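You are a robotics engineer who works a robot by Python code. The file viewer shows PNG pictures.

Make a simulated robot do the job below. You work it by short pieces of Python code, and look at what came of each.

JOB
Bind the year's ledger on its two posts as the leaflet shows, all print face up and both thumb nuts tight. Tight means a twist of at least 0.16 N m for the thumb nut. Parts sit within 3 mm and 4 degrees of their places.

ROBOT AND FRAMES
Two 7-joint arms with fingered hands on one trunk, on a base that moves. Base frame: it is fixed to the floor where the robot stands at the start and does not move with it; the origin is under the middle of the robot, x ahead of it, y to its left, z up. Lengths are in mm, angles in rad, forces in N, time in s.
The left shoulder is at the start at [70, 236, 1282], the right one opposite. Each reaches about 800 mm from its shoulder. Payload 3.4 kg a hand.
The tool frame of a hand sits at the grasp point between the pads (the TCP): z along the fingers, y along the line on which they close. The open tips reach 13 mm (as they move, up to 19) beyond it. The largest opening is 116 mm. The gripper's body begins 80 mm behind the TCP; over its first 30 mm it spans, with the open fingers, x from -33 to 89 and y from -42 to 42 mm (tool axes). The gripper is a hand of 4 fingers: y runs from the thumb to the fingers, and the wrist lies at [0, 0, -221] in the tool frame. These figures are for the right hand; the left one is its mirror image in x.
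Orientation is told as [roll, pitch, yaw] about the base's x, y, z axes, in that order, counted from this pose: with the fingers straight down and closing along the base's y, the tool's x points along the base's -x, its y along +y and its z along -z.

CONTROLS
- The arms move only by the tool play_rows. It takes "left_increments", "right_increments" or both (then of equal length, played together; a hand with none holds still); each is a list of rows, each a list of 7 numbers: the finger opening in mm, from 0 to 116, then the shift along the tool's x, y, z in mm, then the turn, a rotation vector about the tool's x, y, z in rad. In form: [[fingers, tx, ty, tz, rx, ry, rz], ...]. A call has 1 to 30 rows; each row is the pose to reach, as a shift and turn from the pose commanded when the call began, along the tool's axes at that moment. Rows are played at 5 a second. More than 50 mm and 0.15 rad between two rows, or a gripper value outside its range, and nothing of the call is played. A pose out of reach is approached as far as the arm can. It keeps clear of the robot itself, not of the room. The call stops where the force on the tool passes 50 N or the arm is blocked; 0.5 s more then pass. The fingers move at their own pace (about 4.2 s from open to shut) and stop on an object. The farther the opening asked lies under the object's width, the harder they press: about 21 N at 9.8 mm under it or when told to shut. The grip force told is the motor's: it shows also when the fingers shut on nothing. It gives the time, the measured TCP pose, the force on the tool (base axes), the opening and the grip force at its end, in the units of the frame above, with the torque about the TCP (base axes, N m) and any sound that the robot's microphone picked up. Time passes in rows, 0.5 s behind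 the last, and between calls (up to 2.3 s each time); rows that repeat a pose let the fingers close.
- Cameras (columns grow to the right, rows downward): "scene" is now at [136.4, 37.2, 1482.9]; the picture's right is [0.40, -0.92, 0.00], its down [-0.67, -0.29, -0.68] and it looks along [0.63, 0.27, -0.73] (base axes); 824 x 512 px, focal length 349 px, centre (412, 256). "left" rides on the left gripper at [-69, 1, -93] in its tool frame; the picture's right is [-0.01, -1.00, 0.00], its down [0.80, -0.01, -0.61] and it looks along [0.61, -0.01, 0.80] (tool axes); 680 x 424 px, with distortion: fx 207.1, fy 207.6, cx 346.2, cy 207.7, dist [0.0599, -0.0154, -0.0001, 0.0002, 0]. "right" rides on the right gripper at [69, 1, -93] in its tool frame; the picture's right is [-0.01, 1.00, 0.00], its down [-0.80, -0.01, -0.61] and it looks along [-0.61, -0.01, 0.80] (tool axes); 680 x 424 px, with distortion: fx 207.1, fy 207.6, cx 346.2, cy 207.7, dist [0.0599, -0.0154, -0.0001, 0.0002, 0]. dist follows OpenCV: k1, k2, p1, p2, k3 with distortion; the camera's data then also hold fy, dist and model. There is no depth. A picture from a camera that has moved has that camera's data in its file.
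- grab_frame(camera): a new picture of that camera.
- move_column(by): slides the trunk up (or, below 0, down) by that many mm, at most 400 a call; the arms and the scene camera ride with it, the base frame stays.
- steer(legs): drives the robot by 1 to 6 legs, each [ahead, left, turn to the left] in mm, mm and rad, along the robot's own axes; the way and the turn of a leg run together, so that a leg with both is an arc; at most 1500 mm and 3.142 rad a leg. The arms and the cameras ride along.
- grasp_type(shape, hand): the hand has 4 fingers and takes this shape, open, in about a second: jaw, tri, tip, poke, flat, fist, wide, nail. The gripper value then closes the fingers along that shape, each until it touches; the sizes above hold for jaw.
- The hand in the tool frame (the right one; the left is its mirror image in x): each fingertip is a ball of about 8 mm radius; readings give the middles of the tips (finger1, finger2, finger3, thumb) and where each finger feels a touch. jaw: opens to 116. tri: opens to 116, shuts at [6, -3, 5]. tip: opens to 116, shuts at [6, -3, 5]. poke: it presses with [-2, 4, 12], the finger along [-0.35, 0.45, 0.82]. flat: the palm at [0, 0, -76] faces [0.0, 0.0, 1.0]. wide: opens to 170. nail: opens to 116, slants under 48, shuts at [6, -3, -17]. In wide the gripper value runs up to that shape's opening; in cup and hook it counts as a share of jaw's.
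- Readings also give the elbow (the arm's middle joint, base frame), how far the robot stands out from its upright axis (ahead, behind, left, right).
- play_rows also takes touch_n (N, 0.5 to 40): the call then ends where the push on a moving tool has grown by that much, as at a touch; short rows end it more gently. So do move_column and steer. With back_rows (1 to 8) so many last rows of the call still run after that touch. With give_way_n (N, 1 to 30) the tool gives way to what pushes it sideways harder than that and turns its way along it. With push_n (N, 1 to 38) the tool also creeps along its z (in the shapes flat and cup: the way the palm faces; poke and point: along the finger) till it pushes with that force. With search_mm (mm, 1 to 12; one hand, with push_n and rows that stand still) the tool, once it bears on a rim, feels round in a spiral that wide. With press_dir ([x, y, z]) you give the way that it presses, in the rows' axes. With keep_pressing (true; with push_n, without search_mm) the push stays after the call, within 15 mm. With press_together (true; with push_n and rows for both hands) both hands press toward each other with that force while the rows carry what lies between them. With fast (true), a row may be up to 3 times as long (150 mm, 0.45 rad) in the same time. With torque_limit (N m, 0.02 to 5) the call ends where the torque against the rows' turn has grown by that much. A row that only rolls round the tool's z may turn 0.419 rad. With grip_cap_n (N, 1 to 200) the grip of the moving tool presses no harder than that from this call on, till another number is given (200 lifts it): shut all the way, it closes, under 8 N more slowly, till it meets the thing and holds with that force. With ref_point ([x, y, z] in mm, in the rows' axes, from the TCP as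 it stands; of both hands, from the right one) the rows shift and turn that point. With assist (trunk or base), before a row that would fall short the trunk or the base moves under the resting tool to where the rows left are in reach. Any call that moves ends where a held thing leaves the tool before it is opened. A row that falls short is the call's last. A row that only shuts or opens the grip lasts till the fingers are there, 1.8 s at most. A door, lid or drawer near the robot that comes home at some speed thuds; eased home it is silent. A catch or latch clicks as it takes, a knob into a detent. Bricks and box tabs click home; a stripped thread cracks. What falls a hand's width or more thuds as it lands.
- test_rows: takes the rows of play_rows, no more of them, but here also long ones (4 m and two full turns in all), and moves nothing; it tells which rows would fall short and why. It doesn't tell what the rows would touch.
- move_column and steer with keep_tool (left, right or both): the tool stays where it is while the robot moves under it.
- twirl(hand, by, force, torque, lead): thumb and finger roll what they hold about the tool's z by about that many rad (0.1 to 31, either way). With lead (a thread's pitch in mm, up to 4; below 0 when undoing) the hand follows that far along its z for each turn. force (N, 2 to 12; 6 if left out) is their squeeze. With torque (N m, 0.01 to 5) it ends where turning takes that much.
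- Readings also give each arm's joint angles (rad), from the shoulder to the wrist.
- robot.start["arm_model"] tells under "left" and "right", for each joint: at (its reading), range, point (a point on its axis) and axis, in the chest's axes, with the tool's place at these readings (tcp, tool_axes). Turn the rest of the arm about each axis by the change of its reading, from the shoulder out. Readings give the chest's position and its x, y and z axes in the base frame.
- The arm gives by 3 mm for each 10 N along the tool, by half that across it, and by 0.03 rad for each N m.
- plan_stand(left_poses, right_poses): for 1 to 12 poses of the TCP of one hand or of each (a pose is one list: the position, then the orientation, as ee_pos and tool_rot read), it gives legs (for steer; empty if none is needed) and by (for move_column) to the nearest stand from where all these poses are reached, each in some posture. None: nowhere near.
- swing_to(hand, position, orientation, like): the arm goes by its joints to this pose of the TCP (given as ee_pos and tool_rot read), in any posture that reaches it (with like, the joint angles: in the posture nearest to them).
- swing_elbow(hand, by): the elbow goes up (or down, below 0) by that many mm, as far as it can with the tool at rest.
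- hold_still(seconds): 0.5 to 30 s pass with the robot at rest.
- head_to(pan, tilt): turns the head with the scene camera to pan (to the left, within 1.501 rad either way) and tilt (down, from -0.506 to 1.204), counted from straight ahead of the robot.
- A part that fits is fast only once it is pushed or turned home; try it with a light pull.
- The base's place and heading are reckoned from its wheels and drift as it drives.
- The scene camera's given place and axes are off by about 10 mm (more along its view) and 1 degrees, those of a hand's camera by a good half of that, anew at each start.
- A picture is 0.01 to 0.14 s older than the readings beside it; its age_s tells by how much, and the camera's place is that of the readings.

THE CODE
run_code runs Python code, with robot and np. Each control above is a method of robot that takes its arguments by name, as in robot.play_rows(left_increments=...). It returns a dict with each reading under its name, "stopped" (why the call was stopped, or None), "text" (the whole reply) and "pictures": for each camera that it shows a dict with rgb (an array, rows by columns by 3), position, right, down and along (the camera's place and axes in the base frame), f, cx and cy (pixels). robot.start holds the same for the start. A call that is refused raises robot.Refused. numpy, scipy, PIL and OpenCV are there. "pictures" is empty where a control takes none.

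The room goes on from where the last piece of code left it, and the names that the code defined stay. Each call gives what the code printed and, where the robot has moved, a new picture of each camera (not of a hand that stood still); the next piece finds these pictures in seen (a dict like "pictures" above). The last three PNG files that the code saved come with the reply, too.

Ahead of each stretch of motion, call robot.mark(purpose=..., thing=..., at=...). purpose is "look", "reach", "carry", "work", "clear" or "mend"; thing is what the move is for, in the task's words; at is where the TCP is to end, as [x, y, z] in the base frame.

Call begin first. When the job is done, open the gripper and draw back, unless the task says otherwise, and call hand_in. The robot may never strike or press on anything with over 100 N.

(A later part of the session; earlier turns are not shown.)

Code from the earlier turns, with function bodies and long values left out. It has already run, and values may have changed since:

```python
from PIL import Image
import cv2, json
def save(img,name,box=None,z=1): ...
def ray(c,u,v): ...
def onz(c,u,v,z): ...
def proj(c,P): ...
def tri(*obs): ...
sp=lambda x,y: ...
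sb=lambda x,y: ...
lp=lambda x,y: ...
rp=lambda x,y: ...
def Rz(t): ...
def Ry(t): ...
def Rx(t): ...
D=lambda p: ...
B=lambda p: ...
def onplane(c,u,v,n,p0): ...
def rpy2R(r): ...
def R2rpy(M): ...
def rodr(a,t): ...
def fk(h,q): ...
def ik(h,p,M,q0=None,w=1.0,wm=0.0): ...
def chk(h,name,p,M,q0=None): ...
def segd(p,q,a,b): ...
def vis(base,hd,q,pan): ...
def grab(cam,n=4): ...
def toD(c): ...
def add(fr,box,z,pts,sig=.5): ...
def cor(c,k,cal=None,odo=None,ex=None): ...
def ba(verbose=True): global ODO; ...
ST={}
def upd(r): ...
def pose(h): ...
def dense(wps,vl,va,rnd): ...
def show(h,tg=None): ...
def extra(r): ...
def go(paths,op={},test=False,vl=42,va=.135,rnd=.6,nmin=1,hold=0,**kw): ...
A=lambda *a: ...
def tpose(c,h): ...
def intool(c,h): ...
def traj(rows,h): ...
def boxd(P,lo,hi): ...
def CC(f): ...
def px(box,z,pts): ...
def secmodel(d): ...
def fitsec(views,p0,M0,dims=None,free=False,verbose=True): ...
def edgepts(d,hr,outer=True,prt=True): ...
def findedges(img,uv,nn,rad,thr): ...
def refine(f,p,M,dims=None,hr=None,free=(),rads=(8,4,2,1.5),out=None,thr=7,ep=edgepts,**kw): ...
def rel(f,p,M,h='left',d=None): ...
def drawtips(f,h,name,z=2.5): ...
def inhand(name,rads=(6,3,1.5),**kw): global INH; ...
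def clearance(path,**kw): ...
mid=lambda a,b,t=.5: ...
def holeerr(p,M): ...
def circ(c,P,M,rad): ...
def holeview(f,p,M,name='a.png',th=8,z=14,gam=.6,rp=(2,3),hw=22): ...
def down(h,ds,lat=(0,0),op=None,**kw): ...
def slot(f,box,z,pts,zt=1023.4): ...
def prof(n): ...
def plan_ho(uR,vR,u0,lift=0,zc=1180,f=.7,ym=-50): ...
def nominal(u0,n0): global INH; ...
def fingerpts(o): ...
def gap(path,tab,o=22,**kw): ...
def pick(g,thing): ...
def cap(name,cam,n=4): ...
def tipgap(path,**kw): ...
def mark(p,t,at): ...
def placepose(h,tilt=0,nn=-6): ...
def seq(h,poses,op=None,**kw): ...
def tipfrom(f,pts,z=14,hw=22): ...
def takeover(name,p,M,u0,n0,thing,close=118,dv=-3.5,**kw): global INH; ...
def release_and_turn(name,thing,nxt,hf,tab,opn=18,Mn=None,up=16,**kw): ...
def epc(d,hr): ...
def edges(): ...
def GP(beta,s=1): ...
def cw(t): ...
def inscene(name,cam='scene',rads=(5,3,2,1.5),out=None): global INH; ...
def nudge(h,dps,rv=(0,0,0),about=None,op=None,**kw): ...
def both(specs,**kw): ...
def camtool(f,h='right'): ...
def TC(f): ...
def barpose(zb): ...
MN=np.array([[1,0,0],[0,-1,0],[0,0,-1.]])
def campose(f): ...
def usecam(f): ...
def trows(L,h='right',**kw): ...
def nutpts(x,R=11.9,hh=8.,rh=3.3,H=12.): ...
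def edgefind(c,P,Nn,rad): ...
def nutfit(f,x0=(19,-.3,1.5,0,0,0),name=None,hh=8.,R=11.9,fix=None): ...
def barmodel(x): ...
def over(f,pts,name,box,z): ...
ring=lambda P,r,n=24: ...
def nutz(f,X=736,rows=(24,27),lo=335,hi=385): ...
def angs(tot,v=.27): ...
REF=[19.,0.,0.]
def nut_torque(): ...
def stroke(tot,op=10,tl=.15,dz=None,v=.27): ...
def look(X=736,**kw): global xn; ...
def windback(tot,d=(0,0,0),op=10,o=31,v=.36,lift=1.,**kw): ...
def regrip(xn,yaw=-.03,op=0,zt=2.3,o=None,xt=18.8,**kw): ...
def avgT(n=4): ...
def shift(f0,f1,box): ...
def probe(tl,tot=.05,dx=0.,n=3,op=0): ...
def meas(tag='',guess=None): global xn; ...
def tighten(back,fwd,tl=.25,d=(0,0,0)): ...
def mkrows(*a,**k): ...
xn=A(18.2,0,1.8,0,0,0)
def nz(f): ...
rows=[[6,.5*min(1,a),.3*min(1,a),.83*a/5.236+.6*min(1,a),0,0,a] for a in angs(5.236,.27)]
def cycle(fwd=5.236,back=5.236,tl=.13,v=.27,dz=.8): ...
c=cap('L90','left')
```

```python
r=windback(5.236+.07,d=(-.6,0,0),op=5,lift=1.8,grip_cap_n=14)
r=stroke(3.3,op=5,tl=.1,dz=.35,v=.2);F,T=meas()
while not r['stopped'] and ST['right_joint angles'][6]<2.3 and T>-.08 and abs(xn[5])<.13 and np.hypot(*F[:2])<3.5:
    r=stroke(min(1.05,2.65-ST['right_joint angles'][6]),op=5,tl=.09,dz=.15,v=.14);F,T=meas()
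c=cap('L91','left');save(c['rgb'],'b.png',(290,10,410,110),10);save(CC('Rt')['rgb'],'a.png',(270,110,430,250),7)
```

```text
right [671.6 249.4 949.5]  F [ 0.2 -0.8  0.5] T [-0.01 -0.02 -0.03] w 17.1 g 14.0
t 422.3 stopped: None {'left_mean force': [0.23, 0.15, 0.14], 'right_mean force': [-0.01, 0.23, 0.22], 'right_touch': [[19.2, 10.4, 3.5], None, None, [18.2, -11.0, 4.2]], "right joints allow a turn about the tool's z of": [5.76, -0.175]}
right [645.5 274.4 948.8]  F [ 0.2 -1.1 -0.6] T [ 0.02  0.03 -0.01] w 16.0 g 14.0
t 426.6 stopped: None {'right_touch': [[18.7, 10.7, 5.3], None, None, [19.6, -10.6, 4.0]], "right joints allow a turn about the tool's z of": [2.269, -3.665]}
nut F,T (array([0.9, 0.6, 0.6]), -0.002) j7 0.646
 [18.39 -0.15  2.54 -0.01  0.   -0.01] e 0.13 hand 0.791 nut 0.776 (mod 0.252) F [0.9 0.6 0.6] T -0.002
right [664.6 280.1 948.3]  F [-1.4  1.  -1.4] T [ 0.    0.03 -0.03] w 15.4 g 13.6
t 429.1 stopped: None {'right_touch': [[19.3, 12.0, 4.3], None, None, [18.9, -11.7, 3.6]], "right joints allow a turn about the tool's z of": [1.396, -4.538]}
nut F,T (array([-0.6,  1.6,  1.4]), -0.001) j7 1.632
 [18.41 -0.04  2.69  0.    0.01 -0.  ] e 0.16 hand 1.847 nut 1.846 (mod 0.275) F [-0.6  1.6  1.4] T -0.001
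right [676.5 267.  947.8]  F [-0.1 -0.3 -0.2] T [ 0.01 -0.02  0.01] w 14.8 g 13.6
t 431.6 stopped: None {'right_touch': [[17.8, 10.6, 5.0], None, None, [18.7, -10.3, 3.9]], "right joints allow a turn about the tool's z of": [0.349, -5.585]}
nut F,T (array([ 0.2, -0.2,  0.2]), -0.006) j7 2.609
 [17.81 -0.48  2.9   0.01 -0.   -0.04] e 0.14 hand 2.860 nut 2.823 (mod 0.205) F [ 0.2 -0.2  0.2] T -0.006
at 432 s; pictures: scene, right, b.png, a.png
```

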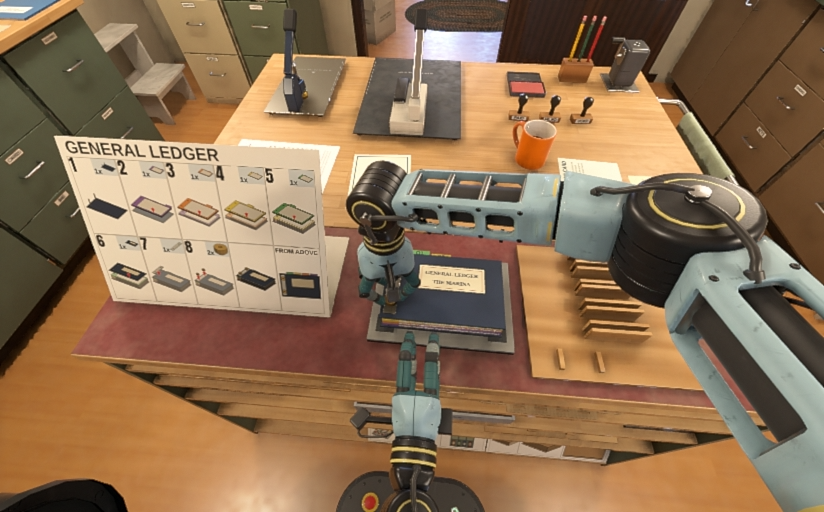

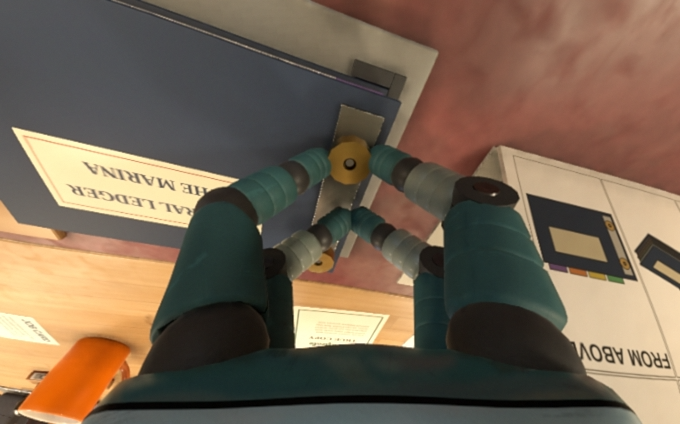

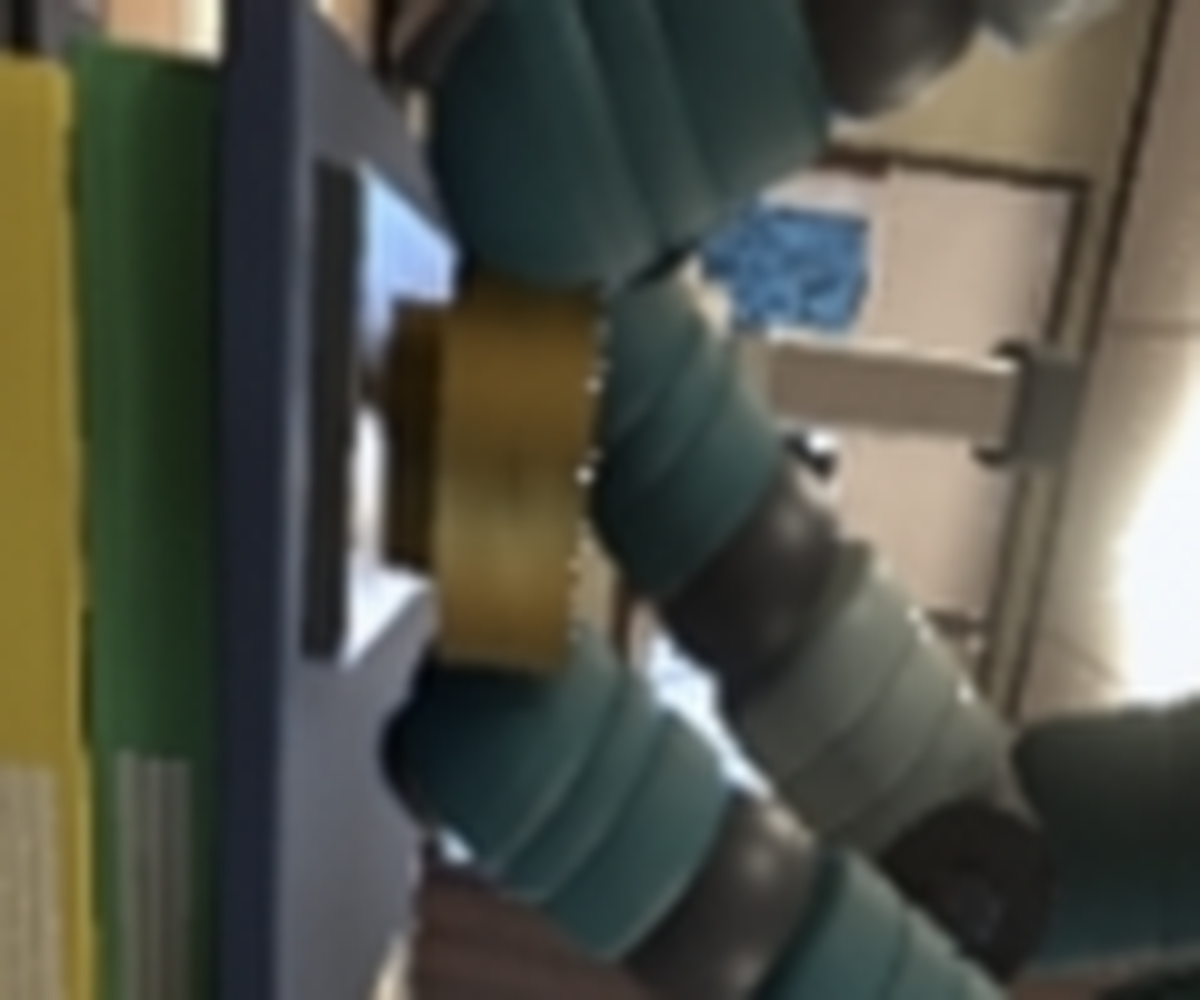

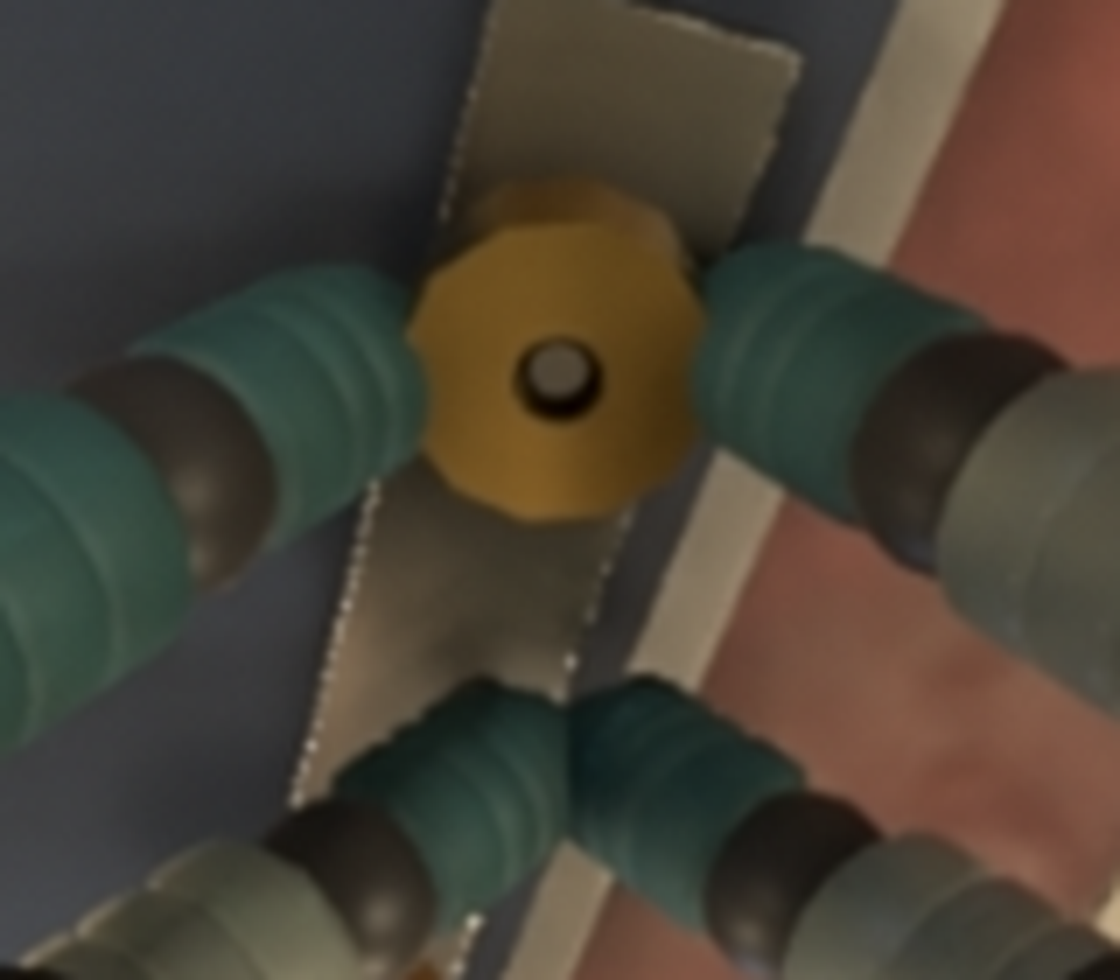

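```python
def windback(tot,d=(0,0,0),op=10,o=31,v=.36,lift=1.8,**kw):
    rows=[[26,0,0,-1,0,0,0],[o,0,0,-1,0,0,0]]+[[o,d[0]*a/tot,d[1]*a/tot,-lift,0,0,-a] for a in angs(tot,v)]
    e=[d[0],d[1],d[2],0,0,-tot];rows+=[[o]+e]+[[op]+e]*2
    return trows(rows,ref_point=REF,**({'fast':True} if v>.145 else {}),**kw)
r=windback(4.189+.06,d=(-.2,-.2,.2),op=5);F,T=meas('grip')
for i in range(3):
    if r['stopped'] or T<-.08 or abs(xn[5])>.12 or np.hypot(*F[:2])>3.5: break
    r=stroke(.6,op=5,tl=.1,dz=.08,v=.14);F,T=meas()
c=cap('L92','left');save(c['rgb'],'b.png',(290,10,410,110),10);save(CC('Rt')['rgb'],'a.png',(270,110,430,250),7)
```

```text
right [655.  242.9 947.4]  F [ 0.8 -0.9  1.1] T [-0.   -0.05 -0.03] w 16.5 g 13.7
t 436.6 stopped: None {'left_mean force': [-0.36, -0.05, 0.01], 'right_mean force': [1.19, -0.08, 0.76], 'right_touch': [[19.1, 12.4, 5.4], None, None, [18.6, -10.9, 3.8]], "right joints allow a turn about the tool's z of": [4.538, -1.396]}
grip [18.72 -0.13  2.18 -0.    0.01  0.02] e 0.12 hand -1.388 nut -1.368 (mod 0.203) F [-0.7  1.  -1.1] T 0.012
right [645.5 248.5 947.8]  F [-0.1  0.5  0.4] T [-0.03  0.01  0.06] w 16.5 g 14.0
t 438.6 stopped: None {'right_touch': [[18.0, 10.8, 4.8], None, None, [19.6, -11.1, 4.7]], "right joints allow a turn about the tool's z of": [3.84, -1.92]}
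nut F,T (array([ 0.3, -0.4, -0.4]), -0.052) j7 -0.923
 [18.49 -0.25  2.72 -0.01  0.01 -0.02] e 0.21 hand -0.791 nut -0.815 (mod 0.232) F [ 0.3 -0.4 -0.4] T -0.052
right [638.8 257.9 949.7]  F [-0.2 -0.7  1.4] T [-0.01  0.03  0.12] w 16.4 g 13.8
t 440.4 stopped: None {'right_touch': [[18.0, 10.3, 4.8], None, None, [19.4, -10.9, 4.5]], "right joints allow a turn about the tool's z of": [3.316, -2.618]}
nut F,T (array([-0.3,  0.6, -1.4]), -0.132) j7 -0.309
 [18.23 -0.23  2.84 -0.01  0.02 -0.13] e 0.16 hand -0.189 nut -0.322 (mod 0.202) F [-0.3  0.6 -1.4] T -0.132
at 440 s; pictures: scene, right, b.png, a.png
```

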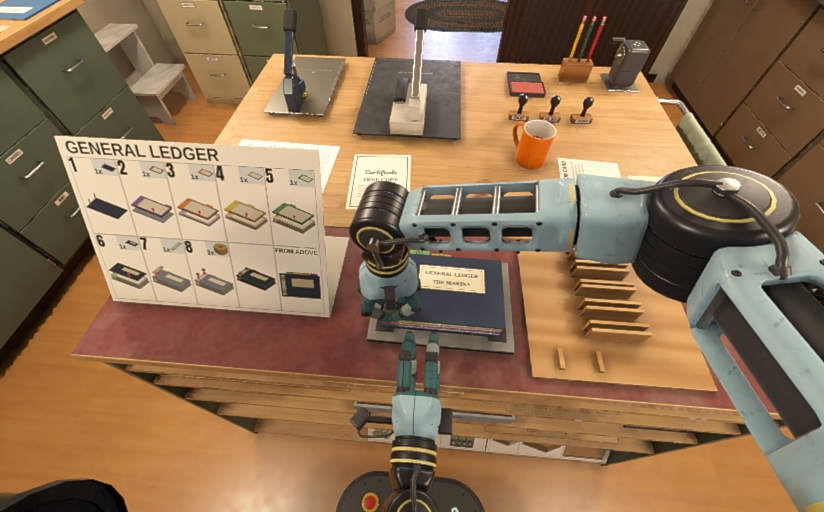

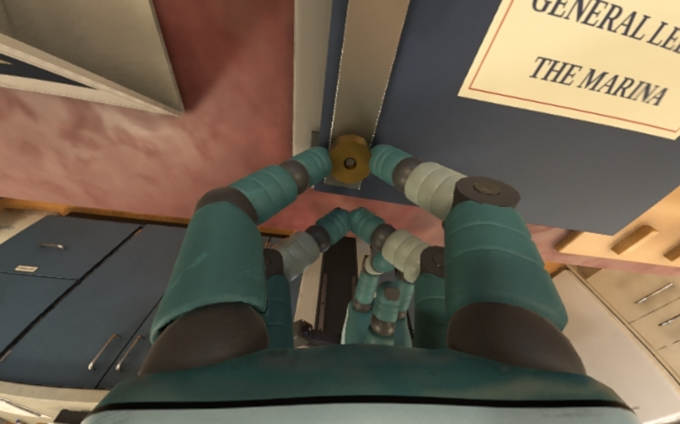

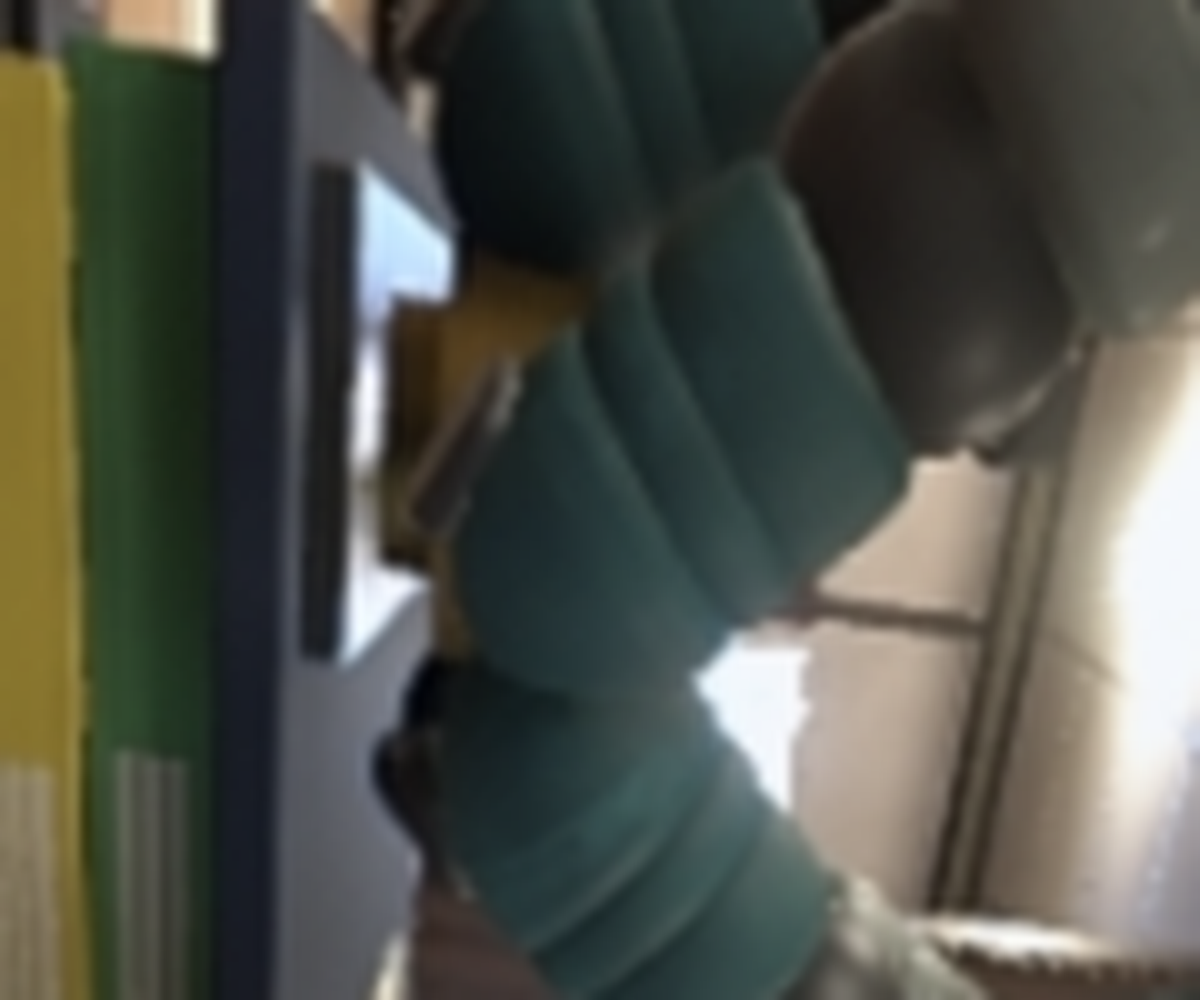

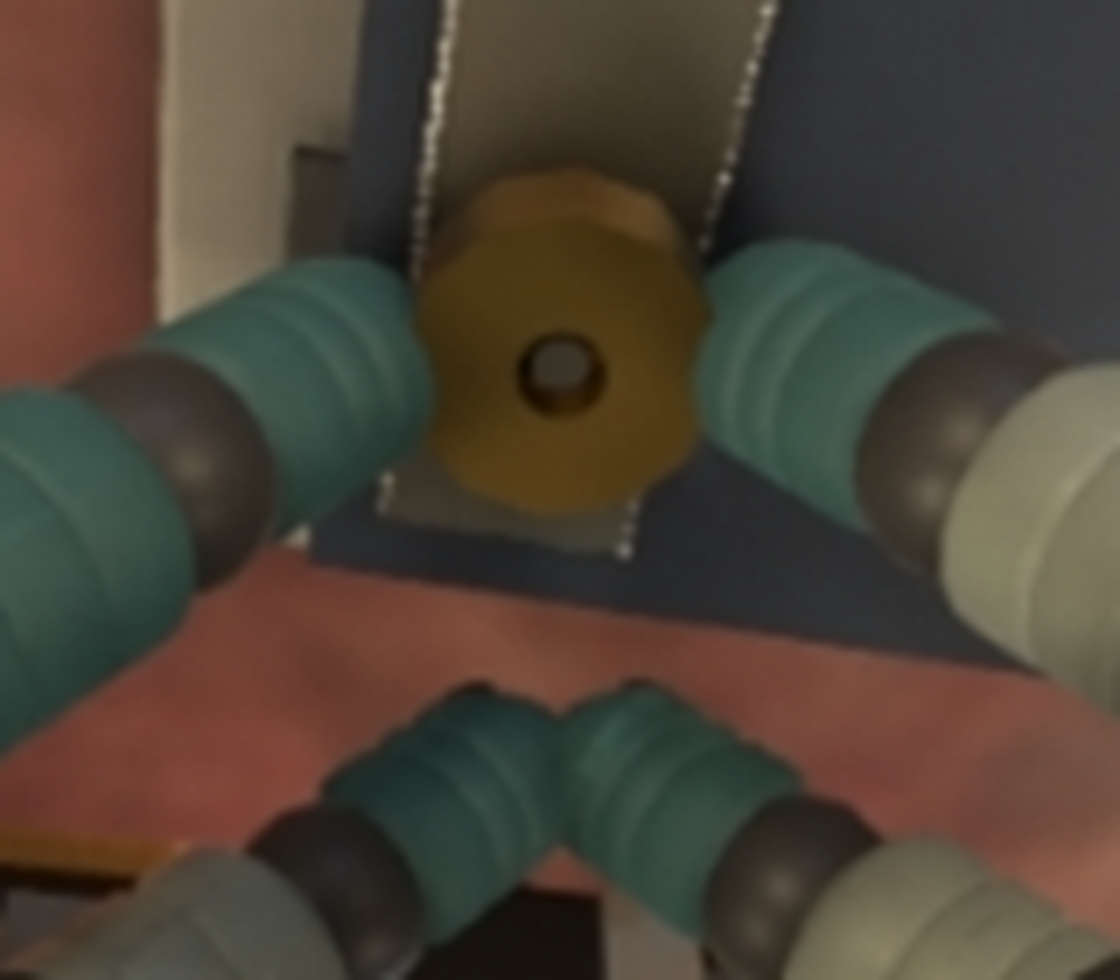

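```python
def tighten(back,fwd,tl=.25,d=(0,0,0)):
    n=max(2,int(np.ceil(abs(back)/.14)))
    rows=[(29,0,0,0)]+[(29,d[0]*k,d[1]*k,min(-.8,d[2]) if d[2]<1 else d[2]*k*.7,0,0,-back*k) for k in np.linspace(0,1,n+1)[1:]]
    rows+=[(29,d[0],d[1],d[2],0,0,-back)]+[(0,d[0],d[1],d[2],0,0,-back)]*3
    r=trows(rows,ref_point=REF,grip_cap_n=200);xn[:3]=18,-.4,.2;F,T=meas('grip')
    if r['stopped'] or np.linalg.norm(ST['right_mean force'])>3 or abs(xn[0]+.48*xn[2]-18.05)>.7: print('not centred');return r
    r=trows([(0,0,0,0,0,0,a) for a in np.linspace(0,fwd,int(np.ceil(fwd/.125))+1)[1:]],ref_point=REF,torque_limit=tl);xn[0]-=.6*nut_torque()[0][0];meas('after');avgT(3);return r
r=tighten(.15,.55,tl=.24,d=(.2,.2,2.5))
```

```text
right [639.6 257.2 945.3]  F [-0.   1.2 -0.2] T [-0.06  0.04  0.  ] w 11.8 g 21.4
t 444.0 stopped: None {'left_mean force': [0.39, -0.15, 0.3], 'right_mean force': [-0.41, 0.29, 0.16], 'right_touch': [[19.5, 12.7, 4.3], None, None, [19.1, -11.6, 4.3]], "right joints allow a turn about the tool's z of": [3.491, -2.443]}
grip [17.53  0.28  0.06 -0.01  0.02 -0.01] e 0.13 hand -0.335 nut -0.348 (mod 0.175) F [ 0.4 -1.2  0.2] T 0.022
right [640.2 264.2 946.1]  F [ 0.1  1.1 -0.2] T [-0.02  0.06  0.22] w 11.9 g 20.9
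t 446.5 stopped: stopped in row 5 (right hand): the torque grew by the amount asked; the commanded pose is now the measured one {'right_touch': [[18.3, 12.9, 4.5], None, None, [19.0, -10.6, 3.6]], "right joints allow a turn about the tool's z of": [2.967, -2.967], 'stopped in row 5 (right hand)': 'the torque grew by the amount asked; the commanded pose is now the measured one'}
after [17.39  0.19 -0.16  0.    0.02 -0.18] e 0.15 hand 0.180 nut 0.003 (mod 0.003) F [-0.1 -1.1  0.2] T -0.199
[ 0.13 -1.19  0.29] [ 0.013 -0.016 -0.21 ] -0.188 [[17.6, 11.8, 4.6], None, None, [18.8, -11.5, 3.9]] 20.6
[ 0.19 -1.44  0.03] [-0.047 -0.019 -0.21 ] -0.183 [[18.1, 11.8, 4.1], None, None, [19.0, -10.9, 4.1]] 20.9
[ 0.1  -0.82  0.01] [-0.014 -0.032 -0.2  ] -0.185 [[17.6, 11.0, 4.4], None, None, [18.2, -10.6, 4.1]] 21.2
mean -0.185
at 448 s; pictures: scene, right
```

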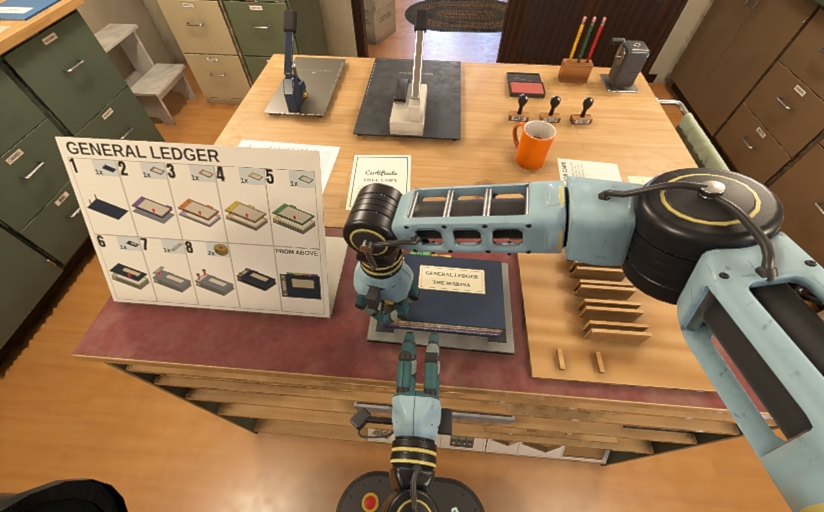

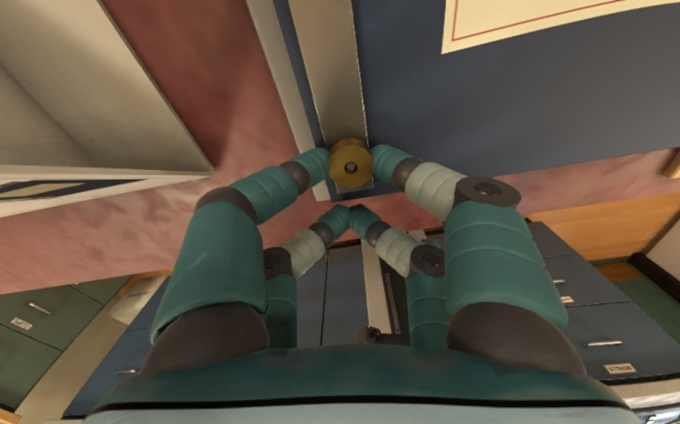

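```python
r=trows([(0,0,0,0,0,0,a) for a in(.08,.17)],ref_point=REF,torque_limit=.1)
xn[0]-=.6*nut_torque()[0][0];meas('after');avgT(2)
```

```text
right [641.6 269.2 945.5]  F [-0.6 -0.4 -0.1] T [-0.01  0.02  0.17] w 11.8 g 21.1
t 449.1 stopped: None {'right_touch': [[18.2, 11.8, 4.1], None, None, [18.5, -11.4, 3.9]], "right joints allow a turn about the tool's z of": [2.793, -3.142]}
after [17.39  0.08 -0.22  0.01  0.01 -0.14] e 0.13 hand 0.355 nut 0.217 (mod 0.217) F [-0.4  0.6  0.1] T -0.181
[-0.02  0.19 -0.13] [-0.009 -0.039 -0.14 ] -0.144 [[18.5, 12.7, 4.1], None, None, [18.7, -10.9, 3.6]] 21.1
[-0.01 -0.42 -0.07] [-0.009 -0.02  -0.13 ] -0.122 [[17.6, 12.1, 3.7], None, None, [19.2, -11.2, 3.8]] 20.8
mean -0.133
at 450 s; pictures: scene, right
```

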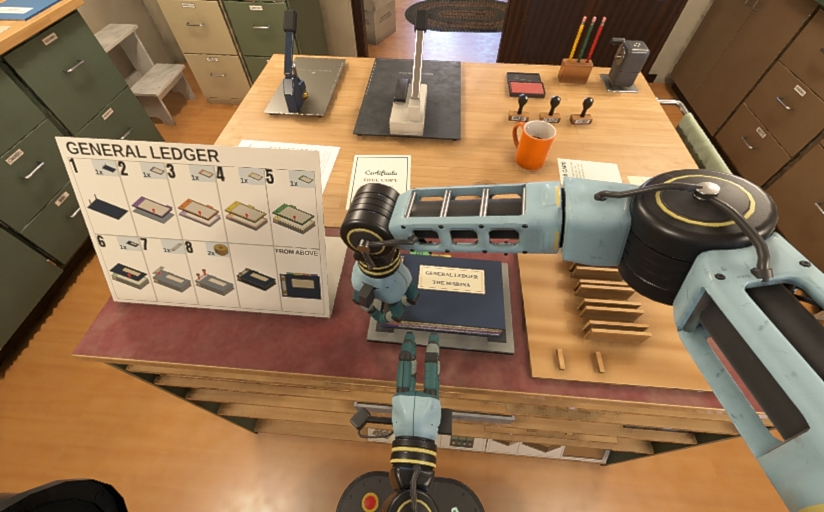

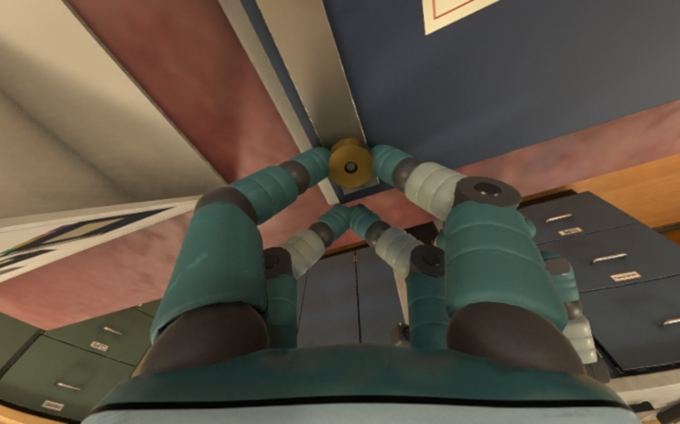

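```python
def tighten(back,fwd,tl=.25,d=(0,0,0),xt=17.6):
    n=max(2,int(np.ceil(abs(back)/.14)))
    rows=[(29,0,0,0)]+[(29,d[0]*k,d[1]*k,min(-.8,d[2]) if d[2]<1 else d[2]*k*.7,0,0,-back*k) for k in np.linspace(0,1,n+1)[1:]]
    rows+=[(29,d[0],d[1],d[2],0,0,-back)]+[(0,d[0],d[1],d[2],0,0,-back)]*3
    r=trows(rows,ref_point=REF,grip_cap_n=200);xn[:3]=17.7,-.2,0;F,T=meas('grip')
    if r['stopped'] or np.linalg.norm(ST['right_mean force'])>3 or abs(xn[0]+.48*xn[2]-xt)>.7: print('not centred');return r
    return twist(fwd,tl)
def twist(fwd,tl):
    r=trows([(0,0,0,0,0,0,a) for a in np.linspace(0,fwd,int(np.ceil(fwd/.125))+1)[1:]],ref_point=REF,torque_limit=tl);xn[0]-=.6*nut_torque()[0][0];meas('after');avgT(3);return r
r=tighten(.68,.55,tl=.3,d=(.15,.1,0))
```

```text
right [640.9 255.8 945.6]  F [0.5 0.5 0. ] T [-0.03  0.04 -0.04] w 12.3 g 20.6
t 455.4 stopped: None {'left_mean force': [0.23, 0.17, 0.12], 'right_mean force': [0.14, -0.19, -0.25], 'right_touch': [[19.1, 10.2, 4.5], None, None, [18.4, -12.0, 3.7]], "right joints allow a turn about the tool's z of": [3.491, -2.443]}
grip [17.31 -0.97  0.1   0.    0.01  0.03] e 0.19 hand -0.320 nut -0.294 (mod 0.229) F [ 0.7 -0.3 -0. ] T 0.046
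right [637.5 266.2 944.5]  F [-5.6 -0.8  0. ] T [-0.02  0.05  0.2 ] w 12.4 g 21.1
t 457.2 stopped: None {'right_touch': [[19.7, 10.4, 4.1], None, None, [19.6, -11.8, 3.8]], "right joints allow a turn about the tool's z of": [2.967, -2.967]}
after [20.99 -0.95 -0.13  0.01  0.02  0.04] e 0.20 hand 0.217 nut 0.252 (mod 0.252) F [-5.3  2.   0. ] T -0.238
[-5.56  1.98 -0.08] [-0.019 -0.011 -0.2  ] -0.238 [[18.6, 10.2, 3.8], None, None, [19.0, -11.3, 4.0]] 20.9
[-5.85  2.06 -0.02] [-0.037 -0.025 -0.15 ] -0.189 [[18.0, 9.5, 3.8], None, None, [19.4, -12.8, 3.6]] 21.0
[-5.04  1.83  0.04] [-0.034 -0.044 -0.21 ] -0.245 [[19.1, 9.9, 3.7], None, None, [18.6, -12.3, 3.4]] 21.1
mean -0.224
at 459 s; pictures: scene, right
```

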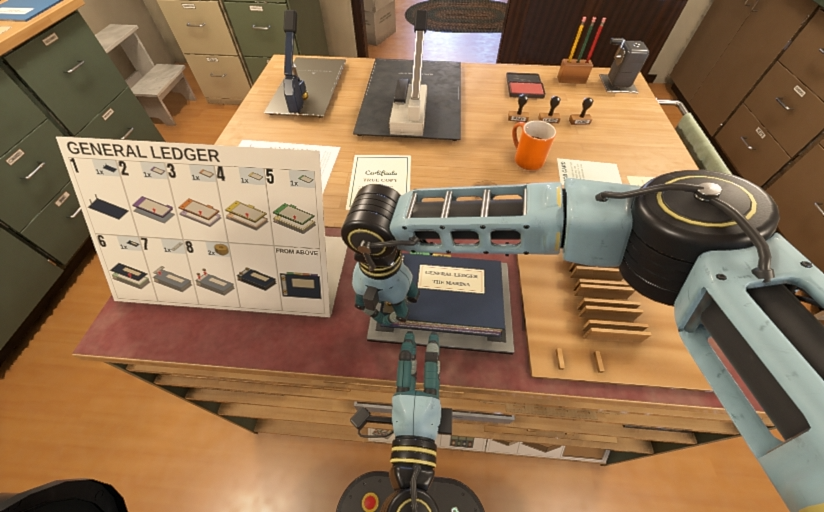

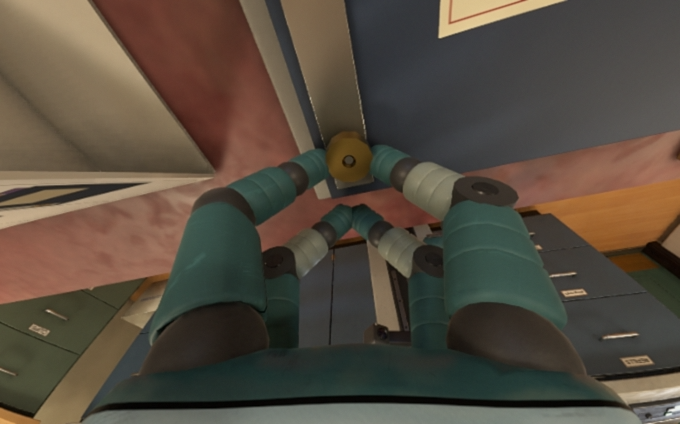

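```python
mark('clear','thumb nut',pose('right')[0]+[0,0,22])
r=trows([(33,0,0,0),(33,0,0,-3),(33,0,0,-10),(33,0,0,-20)])
cap('R52','right');usecam('R52');pr,Mr=pose('right');cap('L93','left')
save(CC('R52')['rgb'],'a.png',(270,0,430,200),5)
Image.fromarray(np.hstack([cv2.resize(CC(f)['rgb'][10:130,240:360],None,fx=5,fy=5,interpolation=cv2.INTER_CUBIC) for f in('L84','L93')])).save('b.png')
def edges(f,rows):
    g=CC(f)['rgb'][rows[0]:rows[1],235:335].astype(float).mean(0);d=np.linalg.norm(np.diff(g,axis=0),axis=1);o=[]
    for i in range(1,len(d)-1):
        if d[i]>d[i-1] and d[i]>=d[i+1] and d[i]>18: o.append(round(235.5+i+.5*(d[i-1]-d[i+1])/(d[i-1]-2*d[i]+d[i+1]),2))
    return o
for f in('L63','L81','L84','L91','L93'): print(f,edges(f,(40,50)))
```

```text
right [639.5 264.8 965.8]  F [ 0.6  0.3 -0.9] T [0.01 0.01 0.02] w 34.1 g 0.0
t 461.1 stopped: None {"right joints allow a turn about the tool's z of": [2.967, -2.967]}
L63 [np.float64(239.97), np.float64(265.7), np.float64(296.44), np.float64(318.36), np.float64(320.38), np.float64(325.37)]
L81 [np.float64(241.5), np.float64(247.51), np.float64(267.09), np.float64(282.15), np.float64(297.1), np.float64(318.51), np.float64(320.54), np.float64(325.45), np.float64(332.55)]
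L84 [np.float64(241.27), np.float64(247.3), np.float64(266.08), np.float64(280.8), np.float64(296.57), np.float64(318.33), np.float64(320.36), np.float64(325.27), np.float64(327.45), np.float64(331.49)]
L91 [np.float64(241.38), np.float64(247.33), np.float64(249.49), np.float64(266.94), np.float64(282.4), np.float64(297.15), np.float64(311.47), np.float64(318.31), np.float64(320.52), np.float64(324.83), np.float64(328.47)]
L93 [np.float64(241.27), np.float64(249.61), np.float64(266.51), np.float64(280.8), np.float64(296.55), np.float64(317.86), np.float64(320.04), np.float64(324.72), np.float64(327.78)]
at 461 s; pictures: scene, right, a.png, b.png
```

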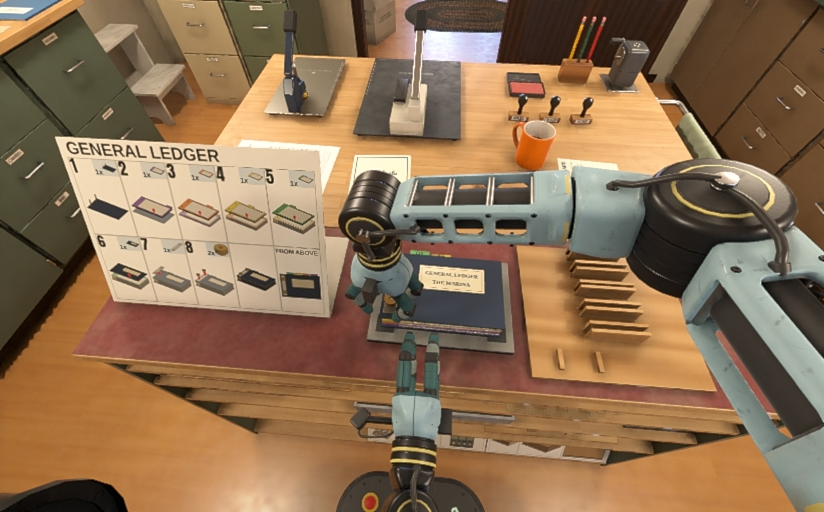

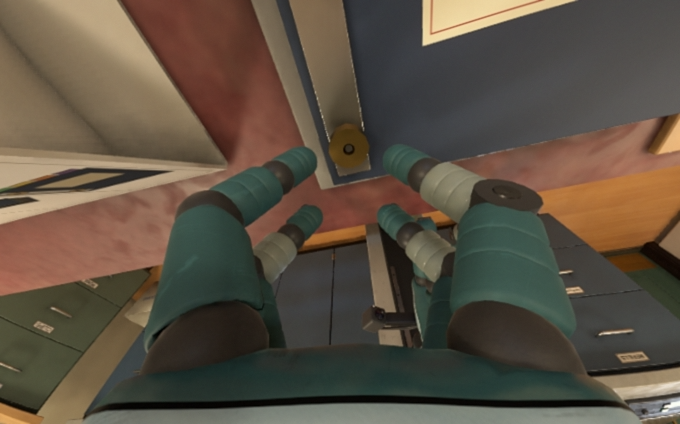

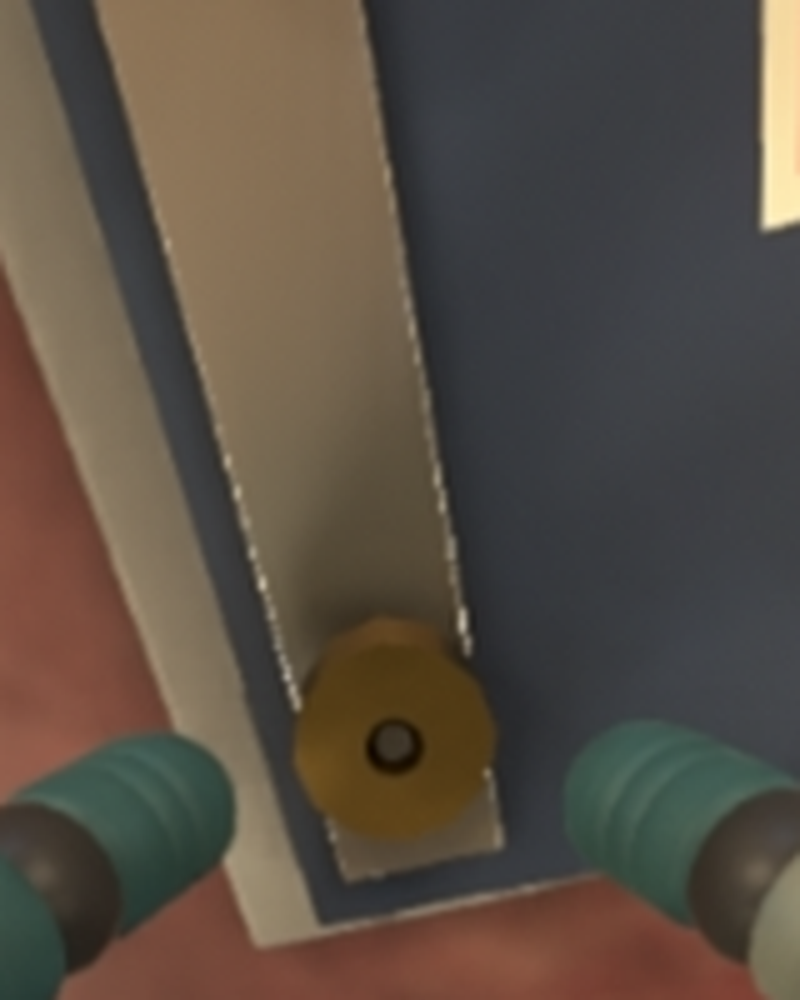

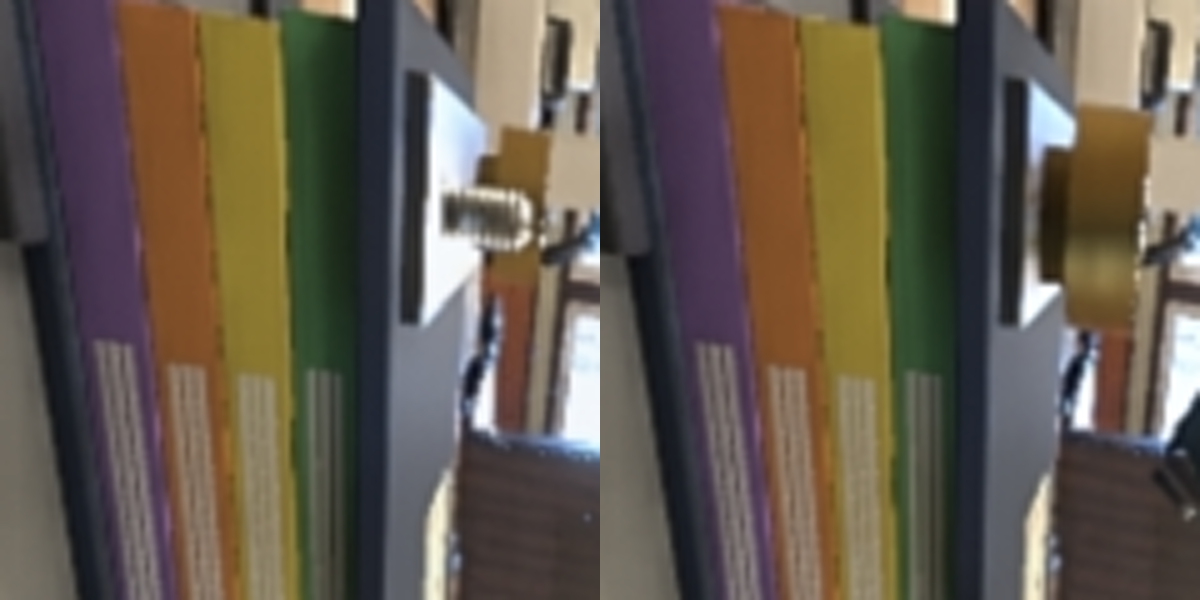

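```python
NN=onz(CC('R52'),*px((270,0),5,dict(c=(394,745)))['c'],946.6);print(NN)
FN=NN+[80,-.6,0];Mt=Rz(-2.96)@MN;g=A(FN[0],FN[1],949.5)-Mt@A(17.8,-.3,0)
PR=[]
for k in(.25,.5,.75,1):
    M=Rz(-(.217+(2.96-.217)*k))@MN;c_=NN+(FN-NN)*k;PR.append((A(c_[0],c_[1],968 if k<1 else 964)-M@A(17.8,-.3,0),M))
PR.append((g,Mt))
rows=mkrows({'right':PR},va=.145,vl=8);t=robot.test_rows(**rows)['text'];print(len(rows['right_increments']),t)
if t.startswith('every row'):
    mark('reach','thumb nut',g-[0,0,3])
    r=go({'right':PR},va=.145,vl=8)
    xn=A(17.8,-.3,3,0,0,.1);meas('open');meas('open');nutfit('Rt',xn,hh=9,name='a.png')
```

```text
[658.419 261.94  946.6  ]
24 every row is in reach
right fingertips at the last pose, as now bent (base frame): [[567.0, 546.0, 945.0], [600.0, 566.0, 944.0], [626.0, 525.0, 944.0], [595.0, 505.0, 943.0]]
right [757.1 265.2 948.3] err [ 1.2  0.4 -1.2] [ 0.002  0.006 -0.006] F [-0.   0.2 -0.2] T [-0.01 -0.02  0.02] w 34.1 g 0.0
t 466.2 stopped: None {"right joints allow a turn about the tool's z of": [0.524, -5.236]}
open [18.   -1.02  2.95  0.    0.    0.1 ] e 0.13 hand 2.965 nut 3.066 (mod 0.448) F [-0.   0.2  0.2] T -0.024
open [17.95 -1.02  3.04  0.    0.    0.11] e 0.13 hand 2.965 nut 3.070 (mod 0.452) F [-0.   0.2  0.2] T -0.024
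Rt [17.902 -1.008  3.141  0.002 -0.002  0.097] rms 0.16
at 466 s; pictures: scene, right, a.png
```

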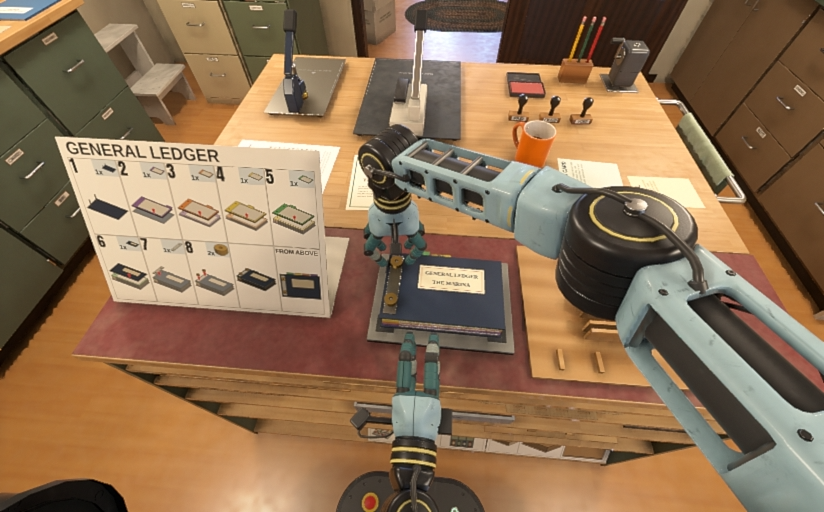

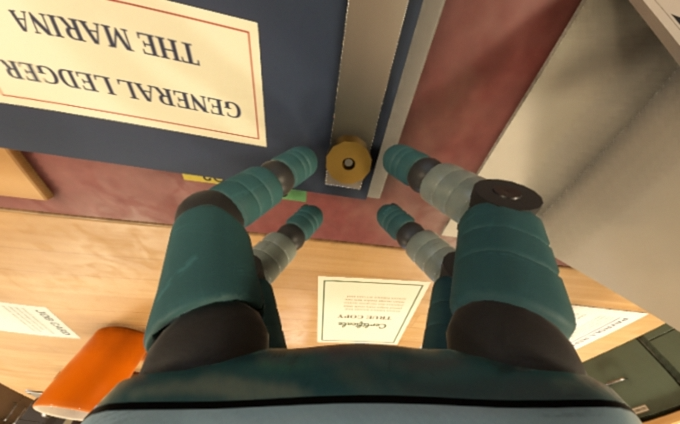

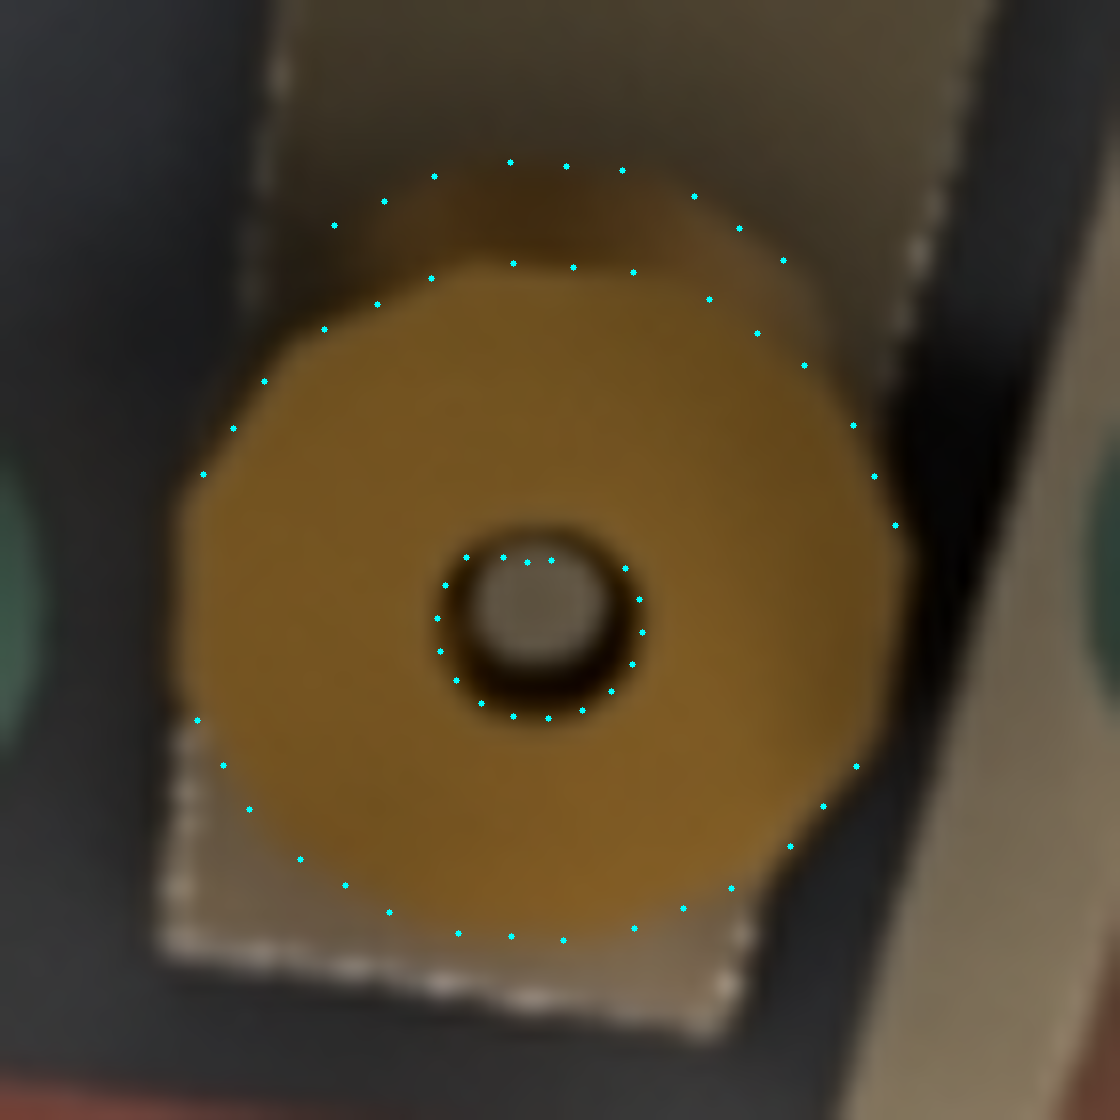

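```python
d=[.1,-.65,2.7,0,0,-.02]
r=trows([[29]+[v*.6 for v in d]]+[[0]+d]*4,ref_point=REF,grip_cap_n=200)
xn=A(17.8,-.4,.2,0,0,.1);F,T=meas('grip')
if abs(xn[0]+.48*xn[2]-17.8)<.7 and np.linalg.norm(ST['right_mean force'])<2:
    mark('work','thumb nut',pose('right')[0]);r=twist(.37,.3)
save(CC('Rt')['rgb'],'a.png',(270,110,430,250),7)
```

```text
right [755.8 264.4 945.8]  F [ 0.6 -0.3  0.4] T [ 0.01 -0.    0.02] w 12.9 g 0.1
t 467.7 stopped: None {'left_mean force': [-0.25, 0.02, -0.11], 'right_mean force': [0.11, 0.04, 0.38], 'right_touch': [[18.9, 12.5, 4.6], None, None, [17.4, -10.7, 5.8]], "right joints allow a turn about the tool's z of": [0.698, -5.236]}
grip [17.97  0.06  0.39  0.02  0.01  0.09] e 0.11 hand 2.943 nut 3.035 (mod 0.417) F [-0.6 -0.4 -0.4] T -0.013
right [756.8 256.2 945.4]  F [-1.  -0.4 -0.7] T [0.04 0.01 0.19] w 11.9 g 21.0
t 468.9 stopped: None {'right_touch': [[18.3, 11.7, 5.0], None, None, [18.4, -10.9, 4.6]], "right joints allow a turn about the tool's z of": [0.175, -5.585]}
after [17.82  0.15  0.18  0.02  0.   -0.13] e 0.21 hand 3.312 nut 3.186 (mod 0.044) F [ 1.  -0.6  0.7] T -0.179
[ 1.4  -0.64  0.06] [-0.031  0.004 -0.16 ] -0.148 [[17.7, 12.5, 5.6], None, None, [18.7, -11.0, 3.9]] 21.3
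[ 1.79 -0.14 -0.12] [-0.038  0.032 -0.18 ] -0.177 [[18.0, 11.2, 4.7], None, None, [19.3, -11.1, 4.4]] 21.0
[ 1.26 -0.31 -0.38] [-0.048 -0.011 -0.16 ] -0.154 [[18.4, 12.0, 5.3], None, None, [19.5, -11.4, 3.6]] 21.0
mean -0.16
at 470 s; pictures: scene, right, a.png
```

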